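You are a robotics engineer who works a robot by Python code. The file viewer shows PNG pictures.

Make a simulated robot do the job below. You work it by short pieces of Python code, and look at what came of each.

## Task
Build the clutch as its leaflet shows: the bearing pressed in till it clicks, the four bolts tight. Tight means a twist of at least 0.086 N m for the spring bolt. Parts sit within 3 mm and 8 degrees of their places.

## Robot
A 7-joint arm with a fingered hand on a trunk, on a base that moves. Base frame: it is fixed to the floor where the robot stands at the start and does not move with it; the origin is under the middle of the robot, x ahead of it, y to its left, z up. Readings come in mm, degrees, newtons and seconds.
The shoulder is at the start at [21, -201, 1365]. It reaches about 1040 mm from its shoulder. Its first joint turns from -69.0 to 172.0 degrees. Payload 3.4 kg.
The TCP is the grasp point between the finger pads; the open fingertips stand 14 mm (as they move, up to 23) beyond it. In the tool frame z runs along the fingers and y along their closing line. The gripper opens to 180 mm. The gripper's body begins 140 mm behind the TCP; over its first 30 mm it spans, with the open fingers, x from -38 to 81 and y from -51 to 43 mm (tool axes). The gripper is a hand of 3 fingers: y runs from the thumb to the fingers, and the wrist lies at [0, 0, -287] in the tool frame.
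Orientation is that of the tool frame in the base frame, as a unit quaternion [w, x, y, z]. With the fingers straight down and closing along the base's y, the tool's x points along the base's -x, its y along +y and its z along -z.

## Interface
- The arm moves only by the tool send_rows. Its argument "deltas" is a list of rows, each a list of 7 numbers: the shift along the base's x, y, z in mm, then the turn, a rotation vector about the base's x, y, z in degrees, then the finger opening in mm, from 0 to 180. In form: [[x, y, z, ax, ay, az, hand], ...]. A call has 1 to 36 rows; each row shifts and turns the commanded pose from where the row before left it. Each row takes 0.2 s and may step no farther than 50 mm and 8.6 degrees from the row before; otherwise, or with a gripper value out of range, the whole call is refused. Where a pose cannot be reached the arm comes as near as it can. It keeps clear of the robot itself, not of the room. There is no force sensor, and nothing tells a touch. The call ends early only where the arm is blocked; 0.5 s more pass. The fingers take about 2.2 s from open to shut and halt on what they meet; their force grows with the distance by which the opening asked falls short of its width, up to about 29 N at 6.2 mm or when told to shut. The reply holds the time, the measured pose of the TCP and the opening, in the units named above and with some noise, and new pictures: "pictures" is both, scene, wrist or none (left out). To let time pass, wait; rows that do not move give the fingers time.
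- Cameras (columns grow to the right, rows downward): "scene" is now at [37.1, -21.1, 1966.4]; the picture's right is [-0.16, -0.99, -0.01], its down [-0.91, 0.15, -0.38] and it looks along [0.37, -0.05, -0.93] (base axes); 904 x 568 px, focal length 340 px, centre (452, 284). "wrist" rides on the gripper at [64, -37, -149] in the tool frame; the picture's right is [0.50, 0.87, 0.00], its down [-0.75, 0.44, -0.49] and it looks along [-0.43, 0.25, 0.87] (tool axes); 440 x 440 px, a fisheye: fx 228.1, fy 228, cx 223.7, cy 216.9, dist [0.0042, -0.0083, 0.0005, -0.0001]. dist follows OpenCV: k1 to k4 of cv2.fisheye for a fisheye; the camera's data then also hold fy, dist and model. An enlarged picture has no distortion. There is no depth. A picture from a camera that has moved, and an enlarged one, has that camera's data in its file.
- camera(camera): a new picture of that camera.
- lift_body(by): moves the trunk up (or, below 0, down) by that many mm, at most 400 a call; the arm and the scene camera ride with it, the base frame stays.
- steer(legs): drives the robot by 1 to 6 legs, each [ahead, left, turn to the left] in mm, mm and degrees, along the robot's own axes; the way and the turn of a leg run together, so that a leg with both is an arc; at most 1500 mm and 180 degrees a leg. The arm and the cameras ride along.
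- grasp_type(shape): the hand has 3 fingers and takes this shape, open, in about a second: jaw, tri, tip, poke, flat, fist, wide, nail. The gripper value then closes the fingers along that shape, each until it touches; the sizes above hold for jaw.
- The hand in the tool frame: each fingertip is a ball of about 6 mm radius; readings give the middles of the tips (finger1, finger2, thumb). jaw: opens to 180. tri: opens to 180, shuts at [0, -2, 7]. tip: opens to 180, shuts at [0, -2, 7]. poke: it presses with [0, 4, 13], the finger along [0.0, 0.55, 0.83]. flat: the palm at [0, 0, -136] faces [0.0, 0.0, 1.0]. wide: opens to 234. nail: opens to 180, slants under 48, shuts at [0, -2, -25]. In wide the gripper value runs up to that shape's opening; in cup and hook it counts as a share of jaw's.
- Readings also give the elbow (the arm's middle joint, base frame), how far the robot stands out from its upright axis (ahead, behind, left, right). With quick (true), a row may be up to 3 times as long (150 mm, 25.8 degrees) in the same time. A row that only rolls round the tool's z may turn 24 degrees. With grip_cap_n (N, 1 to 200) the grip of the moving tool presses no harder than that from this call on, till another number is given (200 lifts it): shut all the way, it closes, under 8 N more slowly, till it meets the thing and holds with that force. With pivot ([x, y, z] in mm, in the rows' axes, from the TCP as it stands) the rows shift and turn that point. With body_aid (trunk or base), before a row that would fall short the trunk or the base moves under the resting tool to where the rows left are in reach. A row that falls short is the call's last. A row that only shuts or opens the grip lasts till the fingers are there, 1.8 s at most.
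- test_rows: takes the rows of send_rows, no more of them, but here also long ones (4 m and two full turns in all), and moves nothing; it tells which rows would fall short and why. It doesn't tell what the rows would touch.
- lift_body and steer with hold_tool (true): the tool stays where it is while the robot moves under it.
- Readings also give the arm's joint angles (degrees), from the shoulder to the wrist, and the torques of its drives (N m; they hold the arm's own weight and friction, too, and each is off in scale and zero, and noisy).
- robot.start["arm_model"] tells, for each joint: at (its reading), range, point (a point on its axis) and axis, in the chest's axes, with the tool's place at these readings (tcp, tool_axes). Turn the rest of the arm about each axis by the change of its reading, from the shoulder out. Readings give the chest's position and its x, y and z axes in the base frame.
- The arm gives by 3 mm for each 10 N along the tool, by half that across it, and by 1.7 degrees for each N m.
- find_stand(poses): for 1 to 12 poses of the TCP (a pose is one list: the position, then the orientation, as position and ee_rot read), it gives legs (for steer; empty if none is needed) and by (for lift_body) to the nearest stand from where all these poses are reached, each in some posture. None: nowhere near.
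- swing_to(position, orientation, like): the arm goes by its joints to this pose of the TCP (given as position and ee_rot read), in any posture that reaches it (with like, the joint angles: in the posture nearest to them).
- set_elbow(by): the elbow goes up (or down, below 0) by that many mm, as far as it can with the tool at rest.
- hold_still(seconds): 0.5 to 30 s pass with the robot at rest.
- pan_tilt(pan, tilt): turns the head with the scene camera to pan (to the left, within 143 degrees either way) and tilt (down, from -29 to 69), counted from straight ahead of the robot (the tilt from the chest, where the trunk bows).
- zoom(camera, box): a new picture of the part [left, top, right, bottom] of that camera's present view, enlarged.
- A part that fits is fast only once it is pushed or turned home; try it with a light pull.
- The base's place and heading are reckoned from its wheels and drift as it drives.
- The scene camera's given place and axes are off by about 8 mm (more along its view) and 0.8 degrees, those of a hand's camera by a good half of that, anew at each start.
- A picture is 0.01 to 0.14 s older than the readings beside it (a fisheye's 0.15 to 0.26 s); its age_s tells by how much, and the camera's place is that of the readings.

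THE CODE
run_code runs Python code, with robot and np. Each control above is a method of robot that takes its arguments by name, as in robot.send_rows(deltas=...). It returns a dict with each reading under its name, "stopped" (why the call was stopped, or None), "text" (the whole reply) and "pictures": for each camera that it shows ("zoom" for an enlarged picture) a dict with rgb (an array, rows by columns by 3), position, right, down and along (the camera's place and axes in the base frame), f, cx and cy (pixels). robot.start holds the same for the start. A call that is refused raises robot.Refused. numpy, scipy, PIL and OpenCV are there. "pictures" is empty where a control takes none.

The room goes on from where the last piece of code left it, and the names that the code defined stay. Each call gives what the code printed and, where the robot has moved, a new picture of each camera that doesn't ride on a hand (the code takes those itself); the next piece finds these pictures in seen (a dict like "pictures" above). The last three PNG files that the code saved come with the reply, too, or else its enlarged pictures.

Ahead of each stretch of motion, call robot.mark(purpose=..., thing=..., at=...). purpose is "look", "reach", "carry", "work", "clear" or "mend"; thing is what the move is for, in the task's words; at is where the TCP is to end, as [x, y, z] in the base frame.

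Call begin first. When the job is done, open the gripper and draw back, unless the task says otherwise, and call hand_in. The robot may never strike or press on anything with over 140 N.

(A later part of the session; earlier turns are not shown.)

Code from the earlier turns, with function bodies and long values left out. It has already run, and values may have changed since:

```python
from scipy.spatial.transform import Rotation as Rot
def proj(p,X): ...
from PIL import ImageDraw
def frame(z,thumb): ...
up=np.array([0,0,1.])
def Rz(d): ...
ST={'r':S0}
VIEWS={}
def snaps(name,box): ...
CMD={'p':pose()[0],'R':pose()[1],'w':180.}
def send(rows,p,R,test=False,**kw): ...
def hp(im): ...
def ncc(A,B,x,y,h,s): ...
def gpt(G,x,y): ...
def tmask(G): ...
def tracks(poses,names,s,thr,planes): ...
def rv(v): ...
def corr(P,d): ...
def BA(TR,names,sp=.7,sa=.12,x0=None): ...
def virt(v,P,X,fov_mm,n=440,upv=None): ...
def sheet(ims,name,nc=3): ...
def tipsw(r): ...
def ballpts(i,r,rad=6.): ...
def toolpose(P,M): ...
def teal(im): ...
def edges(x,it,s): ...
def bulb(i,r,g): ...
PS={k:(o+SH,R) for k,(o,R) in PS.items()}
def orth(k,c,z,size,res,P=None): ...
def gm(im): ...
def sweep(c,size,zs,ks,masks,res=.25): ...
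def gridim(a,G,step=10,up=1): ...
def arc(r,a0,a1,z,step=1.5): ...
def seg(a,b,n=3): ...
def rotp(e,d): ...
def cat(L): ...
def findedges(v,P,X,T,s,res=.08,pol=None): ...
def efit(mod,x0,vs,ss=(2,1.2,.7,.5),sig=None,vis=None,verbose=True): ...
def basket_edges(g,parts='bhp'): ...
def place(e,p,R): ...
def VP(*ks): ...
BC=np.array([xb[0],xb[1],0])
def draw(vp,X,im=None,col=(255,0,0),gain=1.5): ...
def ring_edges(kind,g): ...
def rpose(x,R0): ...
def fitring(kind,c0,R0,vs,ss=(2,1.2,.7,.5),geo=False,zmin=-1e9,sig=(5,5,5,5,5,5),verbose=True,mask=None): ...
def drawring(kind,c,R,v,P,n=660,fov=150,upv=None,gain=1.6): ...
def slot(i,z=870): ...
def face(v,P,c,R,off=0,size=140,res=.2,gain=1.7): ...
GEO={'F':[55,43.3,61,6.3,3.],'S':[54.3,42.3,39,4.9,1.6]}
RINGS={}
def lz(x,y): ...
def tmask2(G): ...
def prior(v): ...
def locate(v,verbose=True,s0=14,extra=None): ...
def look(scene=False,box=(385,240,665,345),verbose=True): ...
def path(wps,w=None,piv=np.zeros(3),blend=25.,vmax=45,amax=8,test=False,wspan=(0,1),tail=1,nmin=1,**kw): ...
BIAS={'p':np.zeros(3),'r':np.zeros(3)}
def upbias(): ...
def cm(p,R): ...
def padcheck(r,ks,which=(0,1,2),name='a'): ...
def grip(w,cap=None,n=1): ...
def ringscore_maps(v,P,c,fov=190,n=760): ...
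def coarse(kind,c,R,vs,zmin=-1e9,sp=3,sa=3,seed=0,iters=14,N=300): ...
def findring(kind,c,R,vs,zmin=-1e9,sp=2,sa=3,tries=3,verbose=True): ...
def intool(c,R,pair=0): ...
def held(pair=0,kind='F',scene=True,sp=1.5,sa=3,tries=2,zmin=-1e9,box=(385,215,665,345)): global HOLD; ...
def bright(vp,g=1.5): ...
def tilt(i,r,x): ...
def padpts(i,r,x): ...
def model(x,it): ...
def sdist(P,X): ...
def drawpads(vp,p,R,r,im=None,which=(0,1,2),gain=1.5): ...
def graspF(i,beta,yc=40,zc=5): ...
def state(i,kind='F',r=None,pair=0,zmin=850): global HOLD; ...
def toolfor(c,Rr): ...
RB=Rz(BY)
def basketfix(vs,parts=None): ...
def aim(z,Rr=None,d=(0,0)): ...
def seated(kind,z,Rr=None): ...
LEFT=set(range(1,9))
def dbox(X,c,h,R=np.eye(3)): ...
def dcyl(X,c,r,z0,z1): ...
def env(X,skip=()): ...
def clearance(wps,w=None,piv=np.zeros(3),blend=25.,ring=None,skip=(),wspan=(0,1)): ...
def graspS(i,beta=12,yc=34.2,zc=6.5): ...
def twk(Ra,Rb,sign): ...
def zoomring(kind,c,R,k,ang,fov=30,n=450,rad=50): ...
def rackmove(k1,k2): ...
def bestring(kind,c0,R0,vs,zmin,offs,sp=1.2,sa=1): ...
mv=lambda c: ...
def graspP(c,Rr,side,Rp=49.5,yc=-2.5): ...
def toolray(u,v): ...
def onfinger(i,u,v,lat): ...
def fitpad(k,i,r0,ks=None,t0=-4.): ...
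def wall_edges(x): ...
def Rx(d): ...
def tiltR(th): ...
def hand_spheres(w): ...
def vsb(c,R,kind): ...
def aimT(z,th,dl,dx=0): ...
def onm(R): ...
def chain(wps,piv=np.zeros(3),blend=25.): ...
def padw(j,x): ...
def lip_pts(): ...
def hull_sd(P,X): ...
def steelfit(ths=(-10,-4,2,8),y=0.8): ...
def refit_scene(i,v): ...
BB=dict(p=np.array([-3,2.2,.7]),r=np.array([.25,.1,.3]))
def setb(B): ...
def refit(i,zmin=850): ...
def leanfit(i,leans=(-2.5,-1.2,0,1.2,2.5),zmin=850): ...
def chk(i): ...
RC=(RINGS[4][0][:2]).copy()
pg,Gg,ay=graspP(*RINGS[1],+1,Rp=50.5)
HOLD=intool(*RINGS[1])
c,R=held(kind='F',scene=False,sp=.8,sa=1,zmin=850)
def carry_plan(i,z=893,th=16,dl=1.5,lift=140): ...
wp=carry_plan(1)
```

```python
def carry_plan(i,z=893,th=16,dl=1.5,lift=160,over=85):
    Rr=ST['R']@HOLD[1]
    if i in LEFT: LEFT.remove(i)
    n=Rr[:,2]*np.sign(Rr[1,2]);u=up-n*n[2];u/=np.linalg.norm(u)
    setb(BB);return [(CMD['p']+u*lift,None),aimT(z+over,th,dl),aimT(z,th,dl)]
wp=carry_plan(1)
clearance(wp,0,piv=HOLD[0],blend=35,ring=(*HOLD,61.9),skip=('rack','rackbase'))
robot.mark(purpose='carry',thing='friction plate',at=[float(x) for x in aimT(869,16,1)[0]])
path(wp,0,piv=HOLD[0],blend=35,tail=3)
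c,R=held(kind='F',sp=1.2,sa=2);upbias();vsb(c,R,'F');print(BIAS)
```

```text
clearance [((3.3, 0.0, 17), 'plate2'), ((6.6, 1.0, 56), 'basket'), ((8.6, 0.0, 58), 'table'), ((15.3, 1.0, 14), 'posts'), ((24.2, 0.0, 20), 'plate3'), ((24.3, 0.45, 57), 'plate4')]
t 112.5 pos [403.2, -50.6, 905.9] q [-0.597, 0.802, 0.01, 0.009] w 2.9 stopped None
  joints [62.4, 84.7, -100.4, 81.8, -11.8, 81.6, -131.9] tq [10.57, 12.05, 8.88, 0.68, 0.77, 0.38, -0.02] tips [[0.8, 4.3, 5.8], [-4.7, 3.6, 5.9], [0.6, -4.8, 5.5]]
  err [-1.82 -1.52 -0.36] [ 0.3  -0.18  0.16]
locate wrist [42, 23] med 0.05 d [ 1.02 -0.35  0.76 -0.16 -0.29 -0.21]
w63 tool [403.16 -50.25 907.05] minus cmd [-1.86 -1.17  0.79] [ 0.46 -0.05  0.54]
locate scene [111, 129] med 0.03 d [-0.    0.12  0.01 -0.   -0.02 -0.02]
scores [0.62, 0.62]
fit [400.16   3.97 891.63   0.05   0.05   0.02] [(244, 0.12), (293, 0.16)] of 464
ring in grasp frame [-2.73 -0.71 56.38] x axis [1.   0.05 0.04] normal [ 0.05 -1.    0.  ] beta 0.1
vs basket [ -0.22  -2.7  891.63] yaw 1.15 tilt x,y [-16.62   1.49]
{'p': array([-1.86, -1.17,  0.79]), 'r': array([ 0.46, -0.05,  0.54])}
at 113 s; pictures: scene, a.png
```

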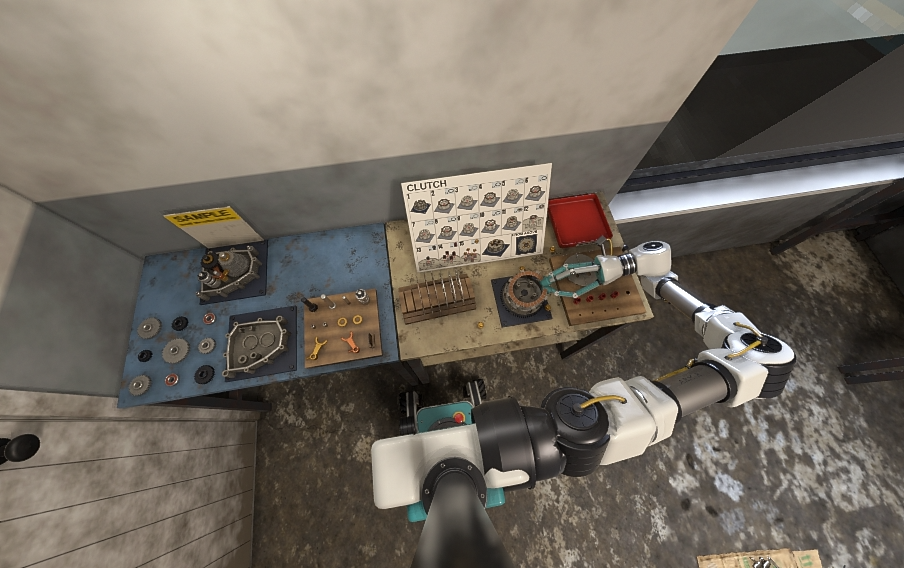

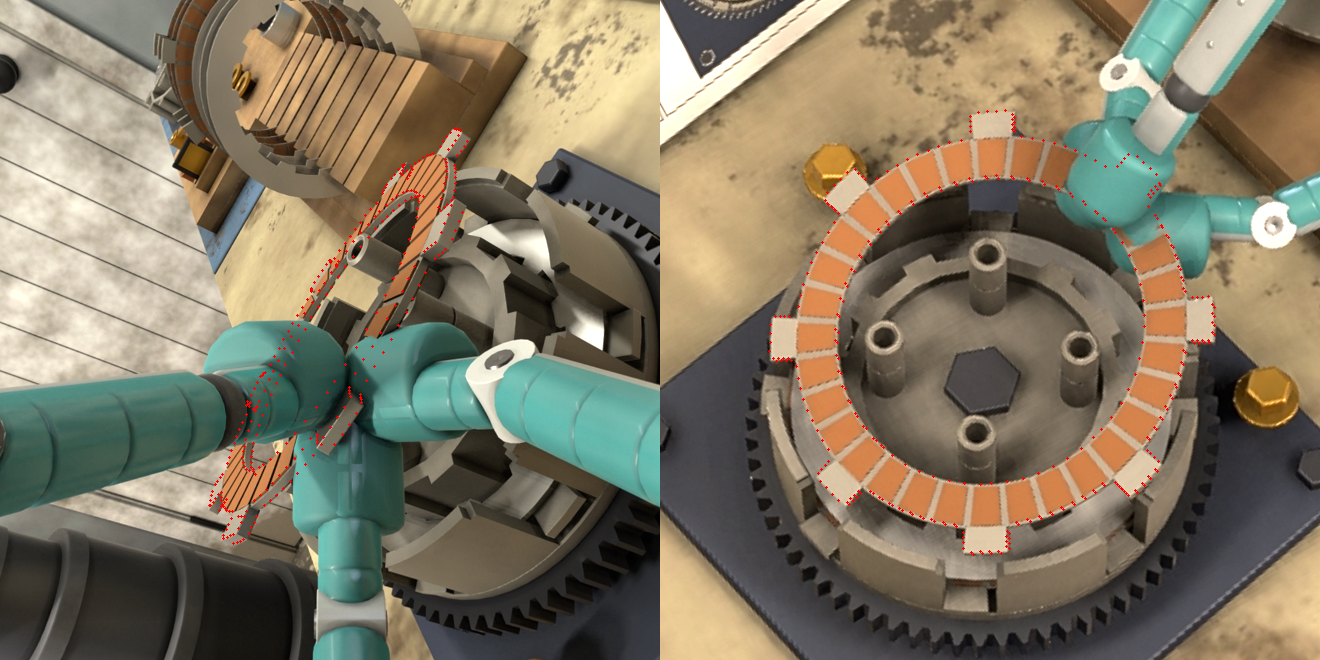

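```python
wp=[aimT(888,16,1.4),aimT(879,16,1.4)]
path(wp,0,piv=HOLD[0],blend=3,vmax=6,tail=3)
c,R=held(kind='F',sp=.6,sa=.8,tries=1);upbias();vsb(c,R,'F');print(BIAS)
```

```text
t 114.0 pos [401.9, -44.6, 894.3] q [-0.601, 0.799, 0.01, 0.025] w 2.9 stopped None
  joints [60.5, 84.7, -101.0, 82.9, -9.7, 79.2, -135.6] tq [9.6, 11.43, 8.4, 0.48, 0.71, 0.52, -0.03] tips [[0.8, 4.3, 5.8], [-4.7, 3.6, 5.9], [0.6, -4.8, 5.5]]
  err [-1.92  0.58  1.22] [ 0.26  0.16 -0.03]
locate wrist [38, 22] med 0.05 d [ 0.07 -1.64 -0.3  -0.23 -0.11 -0.21]
w64 tool [401.53 -44.1  894.04] minus cmd [-2.29  1.09  0.95] [0.32 0.15 0.34]
locate scene [111, 129] med 0.03 d [-0.13  0.    0.07 -0.01 -0.01 -0.02]
scores [0.63]
fit [399.98  10.05 879.33   0.12   0.05   0.06] [(236, 0.12), (299, 0.15)] of 464
ring in grasp frame [-2.72 -0.93 56.06] x axis [1.   0.05 0.04] normal [ 0.05 -1.   -0.  ] beta 0.0
vs basket [ -0.26   3.38 879.33] yaw -0.17 tilt x,y [-16.    0.3]
{'p': array([-2.29,  1.09,  0.95]), 'r': array([0.32, 0.15, 0.34])}
at 114 s; pictures: scene, a.png
```

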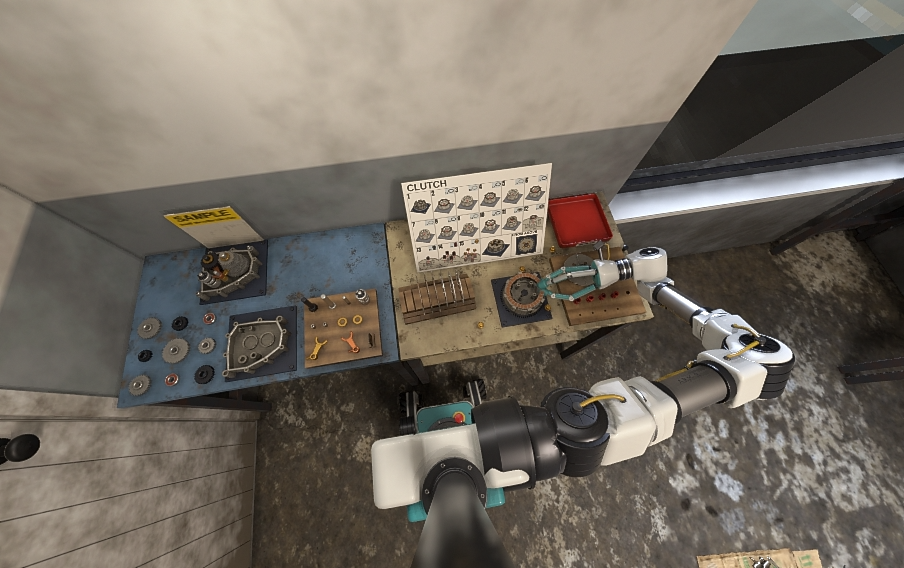

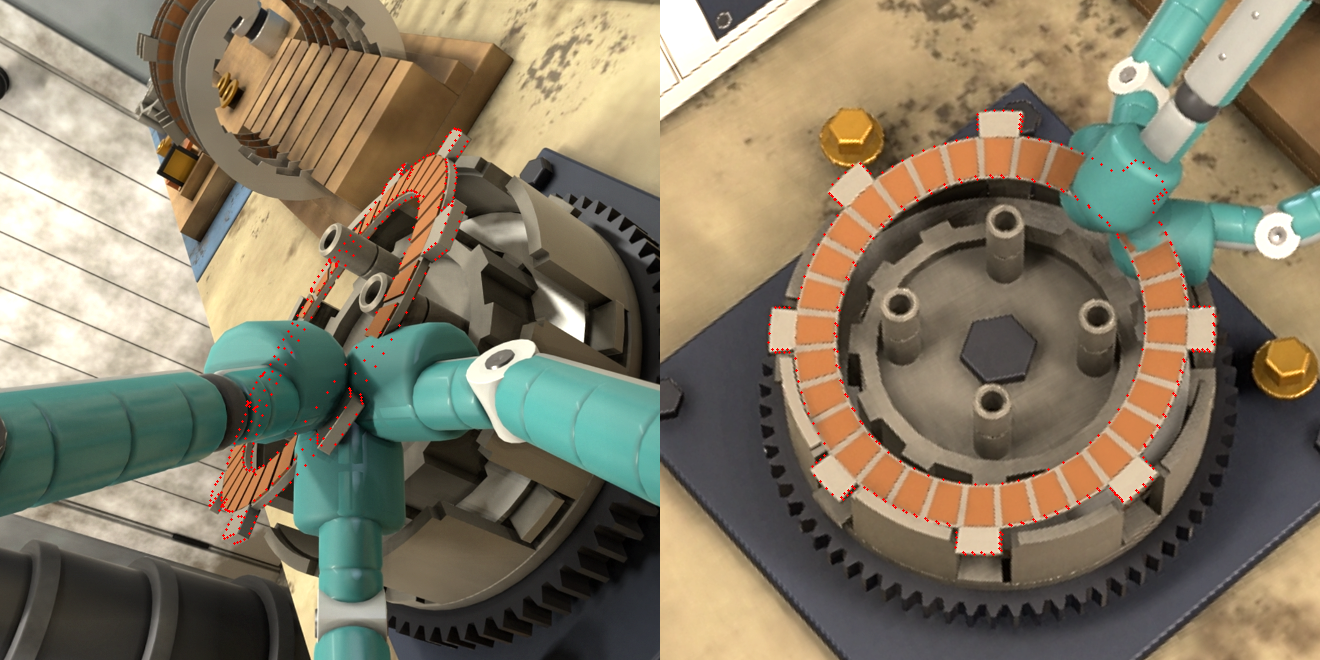

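```python
wp=[aimT(877,16,1.3),aimT(871.5,16,1.0)]
path(wp,0,piv=HOLD[0],blend=2,vmax=4,tail=3)
c,R=held(kind='F',sp=.6,sa=.8,tries=1);upbias();vsb(c,R,'F');print(BIAS)
```

```text
t 115.5 pos [402.3, -47.5, 886.0] q [-0.6, 0.8, 0.012, 0.027] w 2.9 stopped None
  joints [59.7, 84.0, -101.2, 81.8, -9.3, 79.4, -137.1] tq [9.67, 12.18, 8.39, 0.37, 0.72, 0.44, -0.04] tips [[0.8, 4.3, 5.8], [-4.7, 3.6, 5.9], [0.6, -4.8, 5.5]]
  err [-1.96  0.05  0.74] [ 0.1   0.09 -0.2 ]
locate wrist [37, 20] med 0.05 d [ 0.22 -2.09  0.63 -0.28 -0.18 -0.3 ]
w65 tool [401.82 -46.42 885.99] minus cmd [-2.44  1.13  0.73] [ 0.29 -0.03  0.18]
locate scene [109, 129] med 0.03 d [-0.12 -0.05  0.07 -0.01 -0.01 -0.02]
scores [0.6]
fit [400.33   7.64 871.21   0.02   0.01   0.05] [(234, 0.12), (292, 0.18)] of 464
ring in grasp frame [-2.75 -0.88 55.99] x axis [1.   0.05 0.04] normal [ 0.05 -1.    0.  ] beta 0.1
vs basket [  0.03   0.96 871.21] yaw -0.21 tilt x,y [-16.14  -0.1 ]
{'p': array([-2.44,  1.13,  0.73]), 'r': array([ 0.29, -0.03,  0.18])}
at 116 s; pictures: scene, a.png
```

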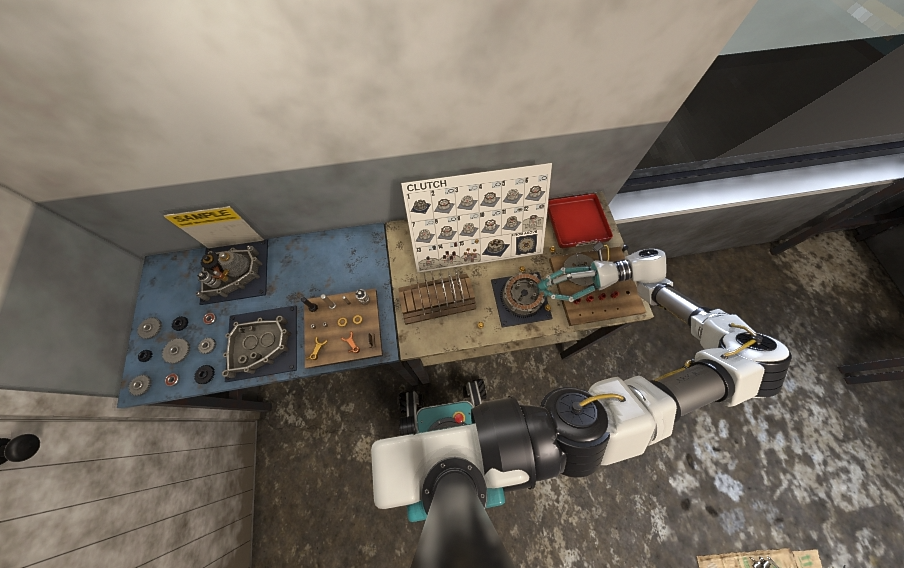

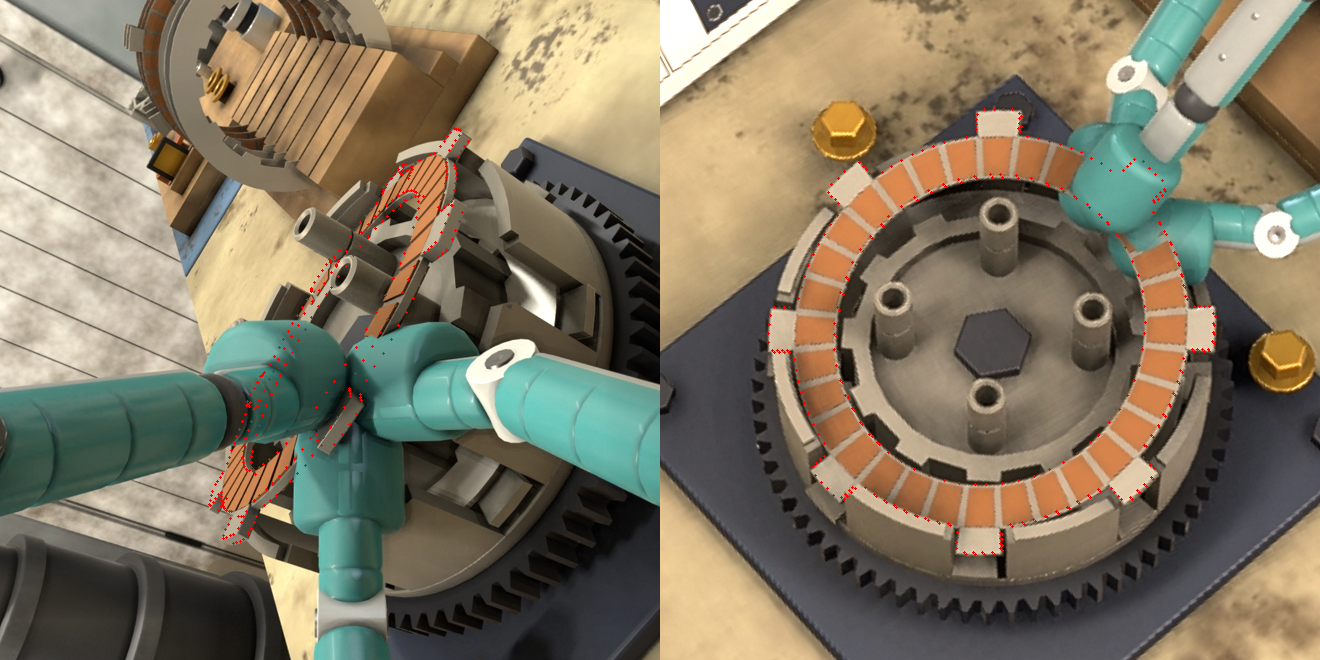

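```python
path([aimT(867.5,16,0.9)],0,piv=HOLD[0],nmin=2,tail=1)
robot.mark(purpose='clear',thing='friction plate',at=[403,-90,905])
r=send([[0,0,0,0,0,0,12]],CMD['p'],CMD['R'])
c,R=held(kind='F',sp=1.5,sa=2);vsb(c,R,'F')
```

```text
t 116.4 pos [401.6, -47.2, 883.3] q [-0.6, 0.8, 0.017, 0.025] w 2.9 stopped None
  joints [59.5, 83.5, -101.2, 81.1, -9.5, 79.9, -137.4] tq [9.54, 11.76, 8.14, 0.3, 0.78, 0.56, -0.04] tips [[0.8, 4.3, 5.8], [-4.7, 3.6, 5.9], [0.6, -4.8, 5.5]]
  err [-2.85  0.44  1.88] [-0.05 -0.23  0.21]
t 117.9 pos [402.0, -47.3, 883.5] q [-0.601, 0.798, 0.016, 0.025] w 13.6 stopped None
  joints [59.5, 83.4, -101.2, 81.0, -9.5, 80.0, -137.3] tq [9.51, 12.02, 7.53, 0.15, 0.25, 0.26, -0.06] tips [[6.5, 7.8, 6.4], [-8.1, 5.6, 4.8], [0.1, -10.4, 6.4]]
  err [-2.45  0.34  2.08] [ 0.18 -0.17  0.13]
locate wrist [38, 18] med 0.05 d [ 1.65 -2.23  0.22 -0.39 -0.16 -0.06]
w66 tool [401.63 -46.76 883.86] minus cmd [-2.82  0.89  2.44] [0.14 0.02 0.51]
locate scene [108, 129] med 0.03 d [-0.09 -0.06  0.08 -0.01 -0.02 -0.02]
scores [0.56, 0.55]
fit [399.7    8.22 865.7   -0.12   0.03   0.08] [(239, 0.13), (289, 0.17)] of 464
ring in grasp frame [-2.83  2.11 57.83] x axis [1.   0.04 0.03] normal [ 0.04 -1.    0.07] beta 3.7
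vs basket [ -0.59   1.55 865.7 ] yaw -0.07 tilt x,y [-19.81  -0.18]
at 124 s; pictures: scene, a.png
```

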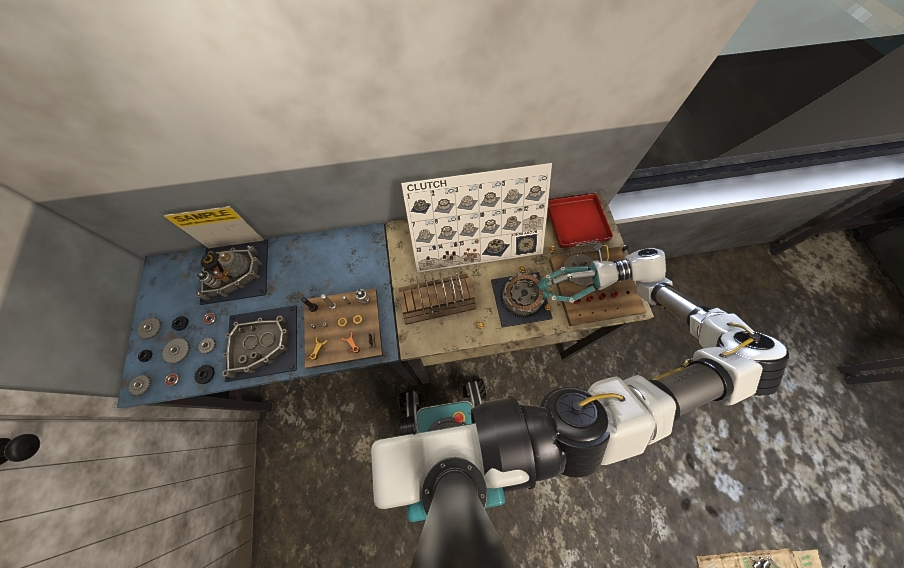

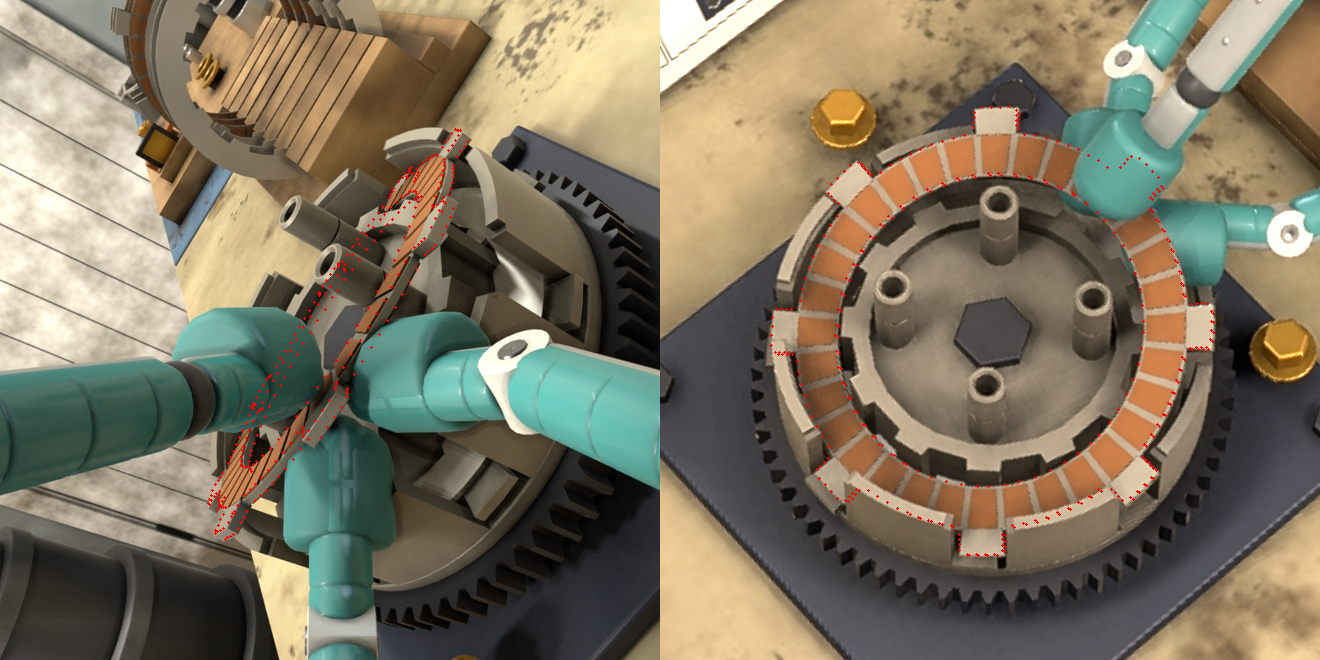

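```python
def withdraw():
    rows=[[0,-32,2,0,0,0,13],[0,-12,10,0,0,0,16],[0,-2,14,0,0,0,20],[0,0,0,0,0,0,20],[0,0,0,0,0,0,20]]
    send(rows,CMD['p']+np.array(rows)[:,:3].sum(0),CMD['R'])
def seat(kind,z,ths=(0,-5,-10)):
    look(True,verbose=False);vs=VP(ST['k'],ST['ks']);best=None
    for th in ths:
        c,R,s=coarse(kind,BC+[0,0,z-54*np.sin(np.radians(th))],RB@Rx(th),vs[1:],-1e9,.8,1,0,iters=16)
        if best is None or s>best[2]: best=(c,R,s)
    c,R=fitring(kind,best[0],best[1],vs[1:],ss=(.8,.5,.4),sig=(1,1,.5,1,1,2));vsb(c,R,kind)
    sheet([bright(virt(*vs[0],BC+[0,0,855],150,660,up),1.4),drawring(kind,c,R,*vs[1],fov=150,upv=up,gain=1.2)],'a',2);return c,R
withdraw();c,R=seat('F',847.6)
```

```text
t 124.8 pos [402.8, -94.3, 907.8] q [-0.601, 0.799, 0.015, 0.026] w 18.8 stopped None
  joints [60.2, 84.5, -99.1, 74.7, -10.4, 87.7, -135.9] tq [10.29, 13.17, 8.38, -0.07, 0.77, 0.51, 0.0] tips [[14.2, 7.8, 8.4], [-14.6, 7.8, 5.8], [0.5, -15.8, 6.8]]
  err [-1.65 -0.66  0.38] [ 0.12 -0.19 -0.04]
fit [399.25   7.07 850.38  -0.12   0.1    0.16] [(248, 0.18)] of 464
vs basket [ -1.05   0.41 850.38] yaw -0.53 tilt x,y [0.5  0.57]
at 125 s; pictures: scene, a.png
```

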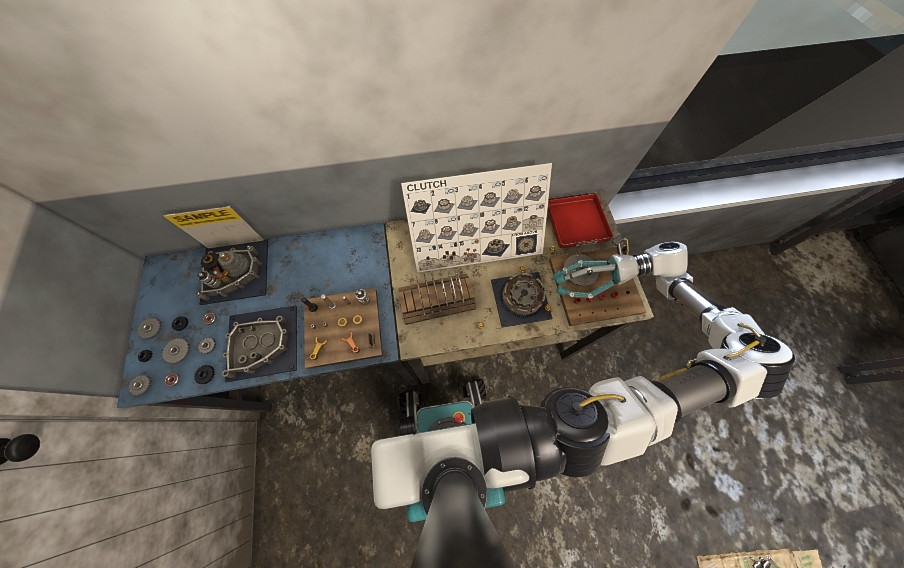

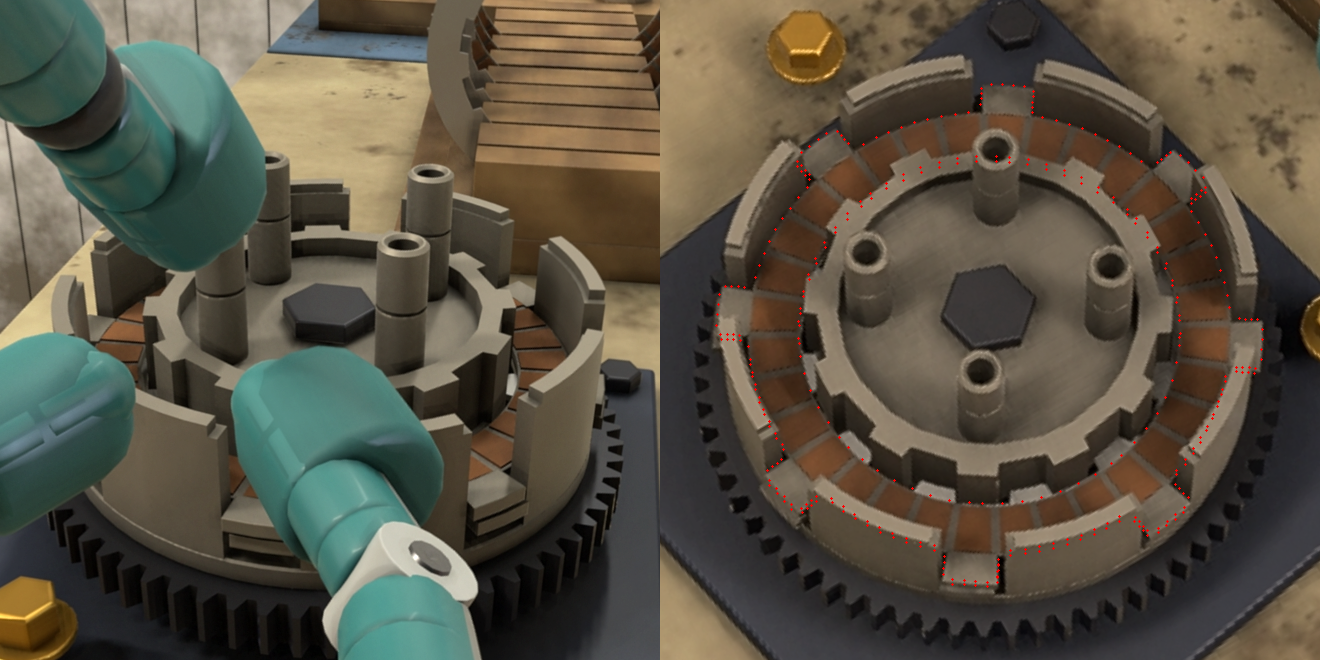

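```python
def rackview(name):
    snaps(name,[390,255,490,335]);PS[name]=locate(VIEWS[name]);v=VP(name)[0]
    for i in LEFT:
        k='F' if i<5 else 'S';c0,R0=RINGS[i];c0=np.r_[c0[:2],873.2 if i<5 else 867.2]
        c,R=fitring(k,c0,R0,[v],ss=(2,1.2,.8,.5),zmin=850,sig=(2,2,.15,.7,.3,.3),verbose=False);RINGS[i]=(c,R);print(i,c,R[:,2],c-c0)
    vp=virt(*v,np.r_[RC,865],230,880,up);im=bright(vp,1.4);d=ImageDraw.Draw(im)
    for i in LEFT:
        k='F' if i<5 else 'S';E=ring_edges(k,GEO[k]);X=E[0]@RINGS[i][1].T+RINGS[i][0];X=X[X[:,2]>870]
        for u,v_ in proj(vp,X): d.point([u,v_],fill=(255,0,0))
    im.save('a.png')
rackview('sr2')
def gp(i,Rp=50.5):
    c,Rr=RINGS[i]
    if i>=5: Rr=Rr@Rz(-30)
    return graspP(c,Rr,+1,Rp=Rp,yc=-2.8)
def reach_plan(i,w,back=20):
    pg,Gg,ay=gp(i);setb(dict(p=np.array([-4,2.8,1.8]),r=np.array([.2,-.07,.5])))
    return [(CMD['p']+[0,10,55],None),cm(pg-ay*75,Gg),cm(pg-ay*back,Gg)],pg,Gg,ay
wp,pg,Gg,ay=reach_plan(7,16);print(pg,ay)
clearance(wp+[cm(pg,Gg)],16,blend=30)
path(wp,16,blend=30,test=True)
```

```text
locate scene [74, 9] med 0.01 d [-0.33 -0.08  0.01 -0.01 -0.   -0.02]
2 [434.87 316.53 873.2 ] [-0.08  1.    0.01] [-0.08  0.15  0.  ]
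3 [437.32 291.72 873.2 ] [-0.08  1.   -0.01] [0.42 0.08 0.  ]
4 [443.17 269.46 873.2 ] [-0.08  1.    0.01] [1.29 0.55 0.  ]
5 [443.11 245.48 867.2 ] [-0.09  1.   -0.03] [-0.39  0.73 -0.  ]
6 [442.99 220.13 867.2 ] [-0.08  1.    0.  ] [ 0.16  0.04 -0.  ]
7 [446.27 197.24 867.2 ] [-0.08  1.   -0.  ] [-0.21  0.4  -0.  ]
[439.5  193.97 924.27] [ 0.12  0.01 -0.99]
clearance [((0.1, 1.0, 29), 'plate6'), ((1.7, 1.0, 14), 'plate7'), ((22.8, 1.0, 31), 'plate5')]
14 every row is in reach
fingertips at the last pose, as now bent (base frame): [[454.0, 185.0, 937.0], [426.0, 183.0, 935.0], [438.0, 208.0, 937.0]]
at 125 s; pictures: scene, a.png
```

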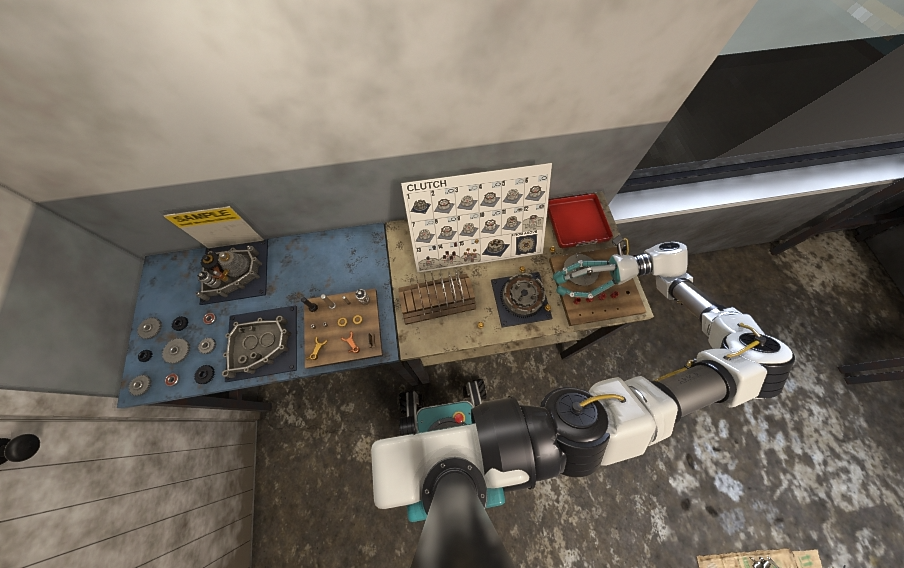

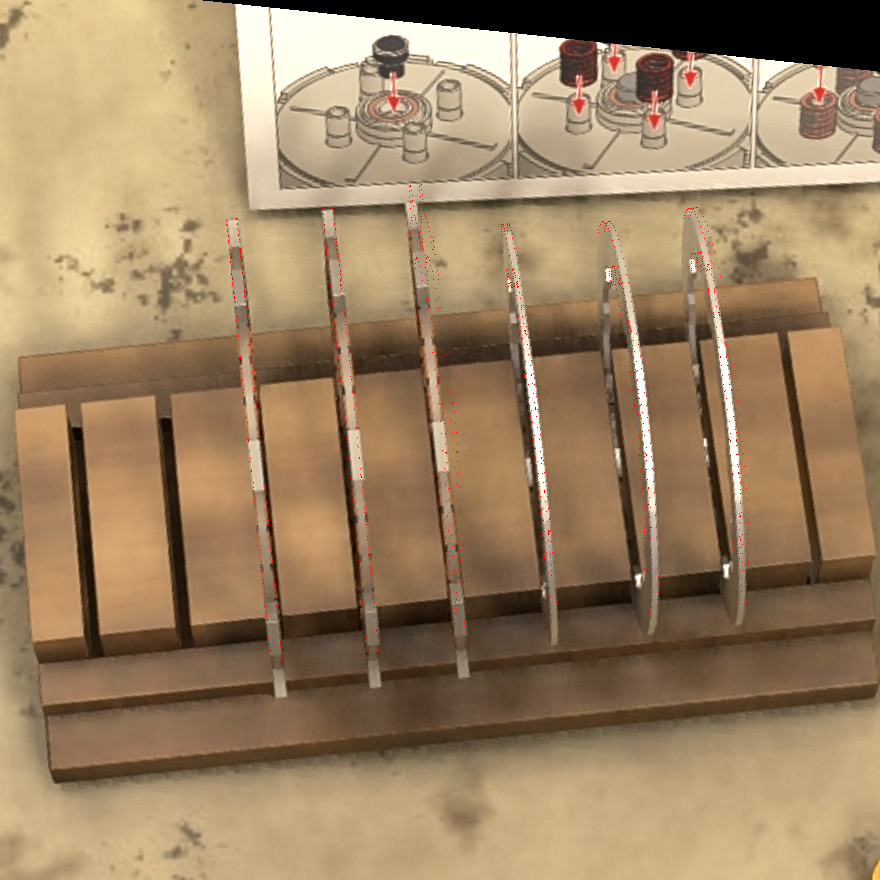

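```python
c3,R3=RINGS[3];RINGS[4]=(c3-R3[:,2]*[24,24,0],R3.copy())
robot.mark(purpose='reach',thing='steel plate',at=[float(x) for x in pg])
path(wp,15,blend=30,tail=3)
look(True);upbias();print(BIAS)
leanfit(7,(-1.5,0,1.5))
vs=VP(ST['k'],ST['ks']);sheet([drawring('S',*RINGS[7],*vs[0],fov=150),drawring('S',*RINGS[7],*vs[1],fov=150,upv=up)],'b',2)
```

```text
t 128.1 pos [437.9, 191.3, 943.5] q [-0.001, 0.997, 0.04, 0.06] w 15.4 stopped None
  joints [95.1, 45.6, -88.6, 118.3, -94.1, 89.5, -21.5] tq [18.95, 0.4, 9.68, 0.78, 0.66, -0.26, 0.0] tips [[11.5, 6.7, 7.2], [-11.9, 6.7, 7.3], [0.5, -13.3, 7.2]]
  err [-3.16  0.3   1.18] [0.14 0.06 0.28]
locate wrist [51, 33] med 0.04 d [-1.36  0.21  0.31 -0.04  0.03 -0.42]
w68 tool [436.26 192.72 943.87] minus cmd [-4.8   1.72  1.55] [0.22 0.23 0.51]
locate scene [111, 33] med 0.02 d [-0.28 -0.24  0.11 -0.02 -0.   -0.02]
{'p': array([-4.8 ,  1.72,  1.55]), 'r': array([0.22, 0.23, 0.51])}
-1.5 [444.84 197.54 867.27] lean -1.62 0.48
0 [444.85 197.54 867.28] lean -1.62 0.48
1.5 [444.85 197.54 867.28] lean -1.62 0.48
ring in grasp frame [-0.05 -4.17 77.1 ] x axis [0.88 0.01 0.48] normal [-0.   -1.    0.03] beta 1.6
at 128 s; pictures: scene, a.png, b.png
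```

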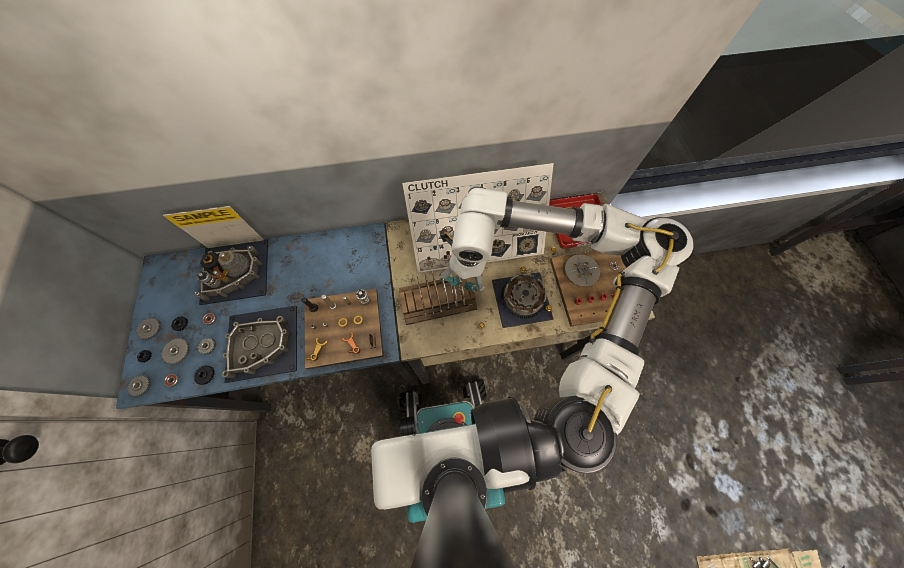

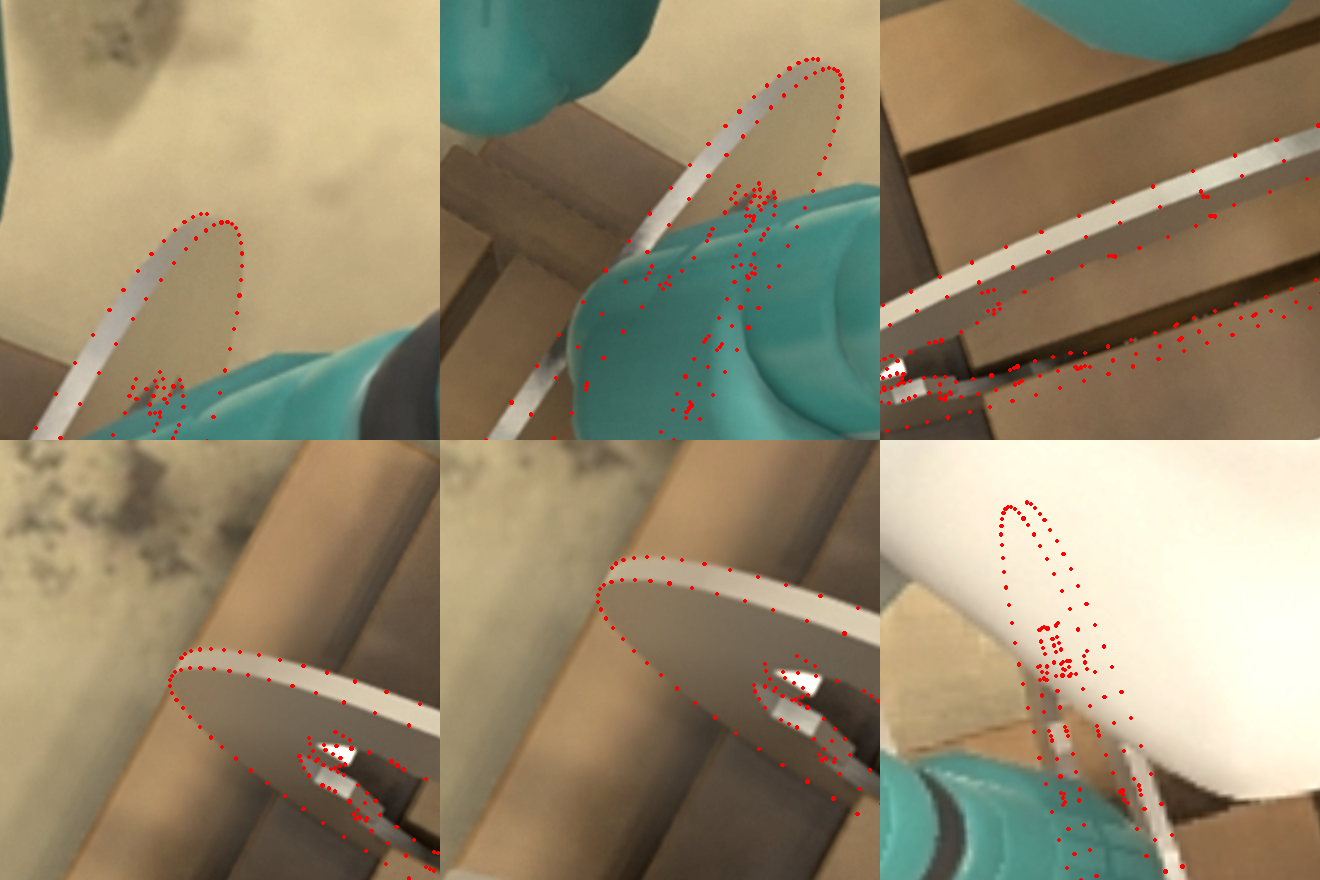

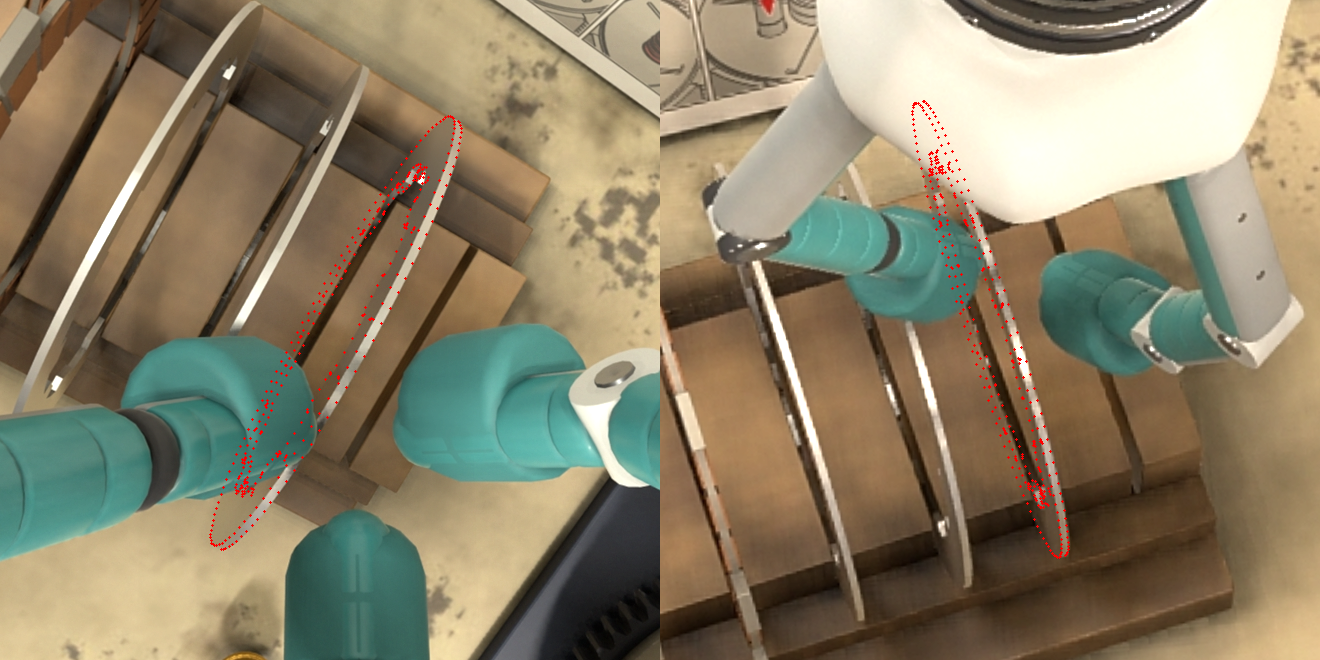

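```python
def gp2(i,Rp=50.5,yc=-2.8):
    c,Rr=RINGS[i]
    if i>=5: Rr=Rr@Rz(-30)
    top=c-Rr[:,1]*Rp;n=Rr[:,2].copy();lean=np.degrees(np.arcsin(n[2]));n[2]=0;n/=np.linalg.norm(n)
    ay=Rr[:,1]-n*(Rr[:,1]@n);ay/=np.linalg.norm(ay);G=frame(ay,n)
    return top-G@[0,yc+np.clip(lean,-1.5,1.5),7],G,ay,Rr
def pinch(i,w):
    global HOLD
    k='F' if i<5 else 'S';pg,Gg,ay,Rr=gp2(i)
    robot.mark(purpose='reach',thing='friction plate' if i<5 else 'steel plate',at=[float(x) for x in pg])
    path([cm(pg-ay*12,Gg),cm(pg,Gg)],w,vmax=12,blend=3,tail=1)
    grip(0,22)
    look(False);upbias();h=intool(RINGS[i][0],Rr)
    HOLD=(np.array([h[0][0],-2.3,h[0][2]]),ST['R'].T@Gg@np.array([[1,0,0],[0,0,-1],[0,1,0.]]))
    c,R=held(kind=k,scene=False,sp=1,sa=1,zmin=850,tries=3);print('moved',c-RINGS[i][0])
pinch(7,15)
```

```text
t 129.2 pos [438.6, 193.2, 923.5] q [-0.004, 0.997, 0.038, 0.071] w 15.4 stopped None
  joints [93.5, 45.7, -89.5, 119.5, -97.4, 87.8, -20.3] tq [18.82, -0.49, 9.49, 0.55, 0.66, -0.24, -0.02] tips [[11.5, 6.7, 7.2], [-11.9, 6.7, 7.3], [0.5, -13.3, 7.2]]
  err [-3.14  0.91  0.87] [0.36 0.26 0.24]
t 130.5 pos [438.9, 193.1, 923.1] q [-0.004, 0.997, 0.038, 0.071] w 2.2 stopped None
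  joints [93.4, 45.7, -89.5, 119.4, -97.4, 87.8, -20.4] tq [19.49, 0.14, 9.84, 0.59, 0.77, -0.17, -0.01] tips [[1.8, 2.8, 6.2], [-1.7, 2.9, 6.6], [-0.2, -6.2, 5.9]]
  err [-2.84  0.81  0.47] [0.36 0.26 0.24]
locate wrist [42, 28] med 0.05 d [-3.12 -0.02 -1.36  0.11  0.04 -0.33]
w69 tool [437.   194.51 923.94] minus cmd [-4.74  2.23  1.31] [0.31 0.2  0.67]
ring in grasp frame [-0.1  -2.27 57.23] x axis [ 1. -0.  0.] normal [-0.   -1.    0.03] beta 1.7
locate wrist [42, 28] med 0.05 d [-3.11 -0.02 -1.36  0.11  0.04 -0.33]
w70 tool [437.   194.51 923.94] minus cmd [-4.74  2.22  1.31] [0.31 0.2  0.67]
scores [0.48, 0.48, 0.48]
fit [441.91 196.52 868.13  -0.06   0.06   0.77] [(170, 0.04)] of 528
ring in grasp frame [-2.96 -1.5  55.96] x axis [1.   0.01 0.07] normal [ 0.01 -1.    0.01] beta 0.6
moved [-2.94 -1.02  0.85]
at 131 s; pictures: scene, a.png
```

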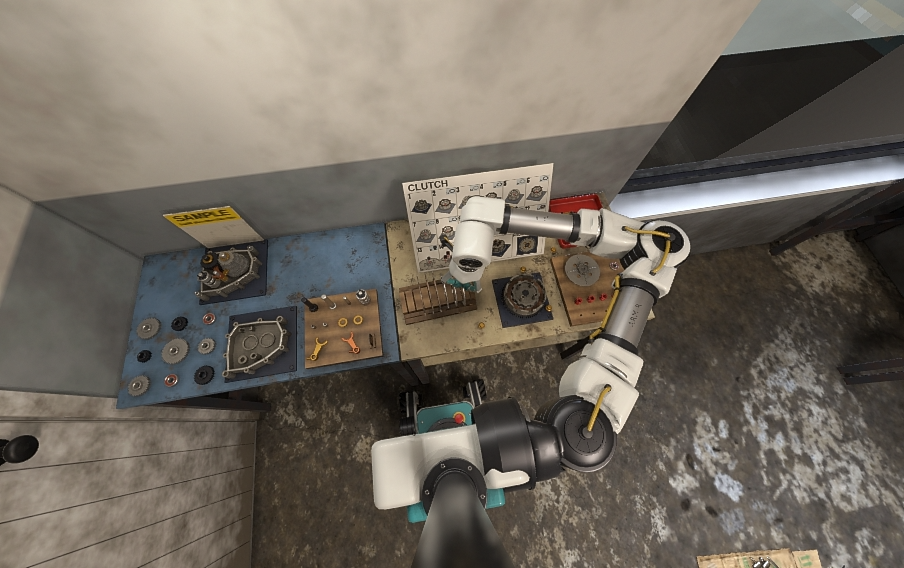

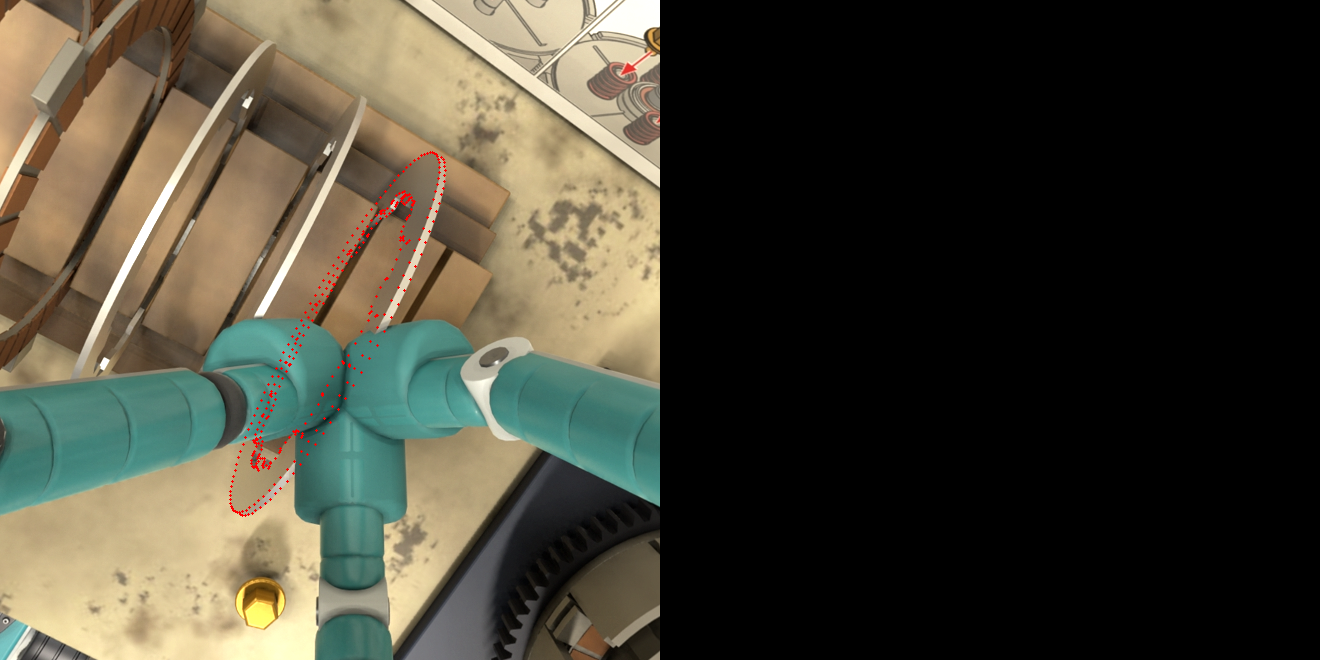

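```python
BB=dict(p=np.array([-2.2,0.3,.8]),r=np.array([.35,0,.4]))
wp=carry_plan(7,z=892,th=17,dl=2,lift=115,over=70)
clearance(wp,0,piv=HOLD[0],blend=35,ring=(*HOLD,54),skip=('rack','rackbase'))
robot.mark(purpose='carry',thing='steel plate',at=[float(x) for x in aimT(868,17,1.5)[0]])
path(wp,0,piv=HOLD[0],blend=35,tail=3)
c,R=held(kind='S',sp=1.2,sa=2);upbias();vsb(c,R,'S');print(BIAS)
```

```text
clearance [((6.8, 1.0, 56), 'basket'), ((7.1, 0.0, 30), 'plate6'), ((12.2, 0.0, 56), 'table'), ((13.8, 1.0, 14), 'posts')]
t 134.2 pos [400.6, -44.6, 907.3] q [-0.598, 0.801, -0.008, 0.027] w 2.6 stopped None
  joints [60.7, 87.3, -99.5, 86.1, -10.1, 77.5, -132.6] tq [8.84, 11.41, 8.81, 0.44, 0.73, 0.39, -0.01] tips [[1.8, 2.8, 6.2], [-1.9, 2.9, 5.4], [0.8, -4.8, 6.1]]
  err [-2.19  1.18  1.66] [ 0.28 -0.18  0.15]
locate wrist [42, 31] med 0.05 d [-0.33 -2.07  0.61 -0.16 -0.22 -0.19]
w71 tool [399.94 -44.61 907.68] minus cmd [-2.85  1.18  2.04] [ 0.33 -0.2   0.54]
locate scene [109, 129] med 0.03 d [ 0.01  0.04  0.01 -0.01 -0.02 -0.02]
scores [0.65, 0.65]
fit [398.7    9.65 893.16   0.07   0.02  -0.13] [(255, 0.05), (350, 0.18)] of 528
ring in grasp frame [-3.8  -1.5  56.03] x axis [ 1.   -0.    0.08] normal [-0. -1. -0.] beta 0.2
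vs basket [ -1.55   3.01 893.16] yaw 1.04 tilt x,y [-16.34  -0.9 ]
{'p': array([-2.85,  1.18,  2.04]), 'r': array([ 0.33, -0.2 ,  0.54])}
at 134 s; pictures: scene, a.png
```

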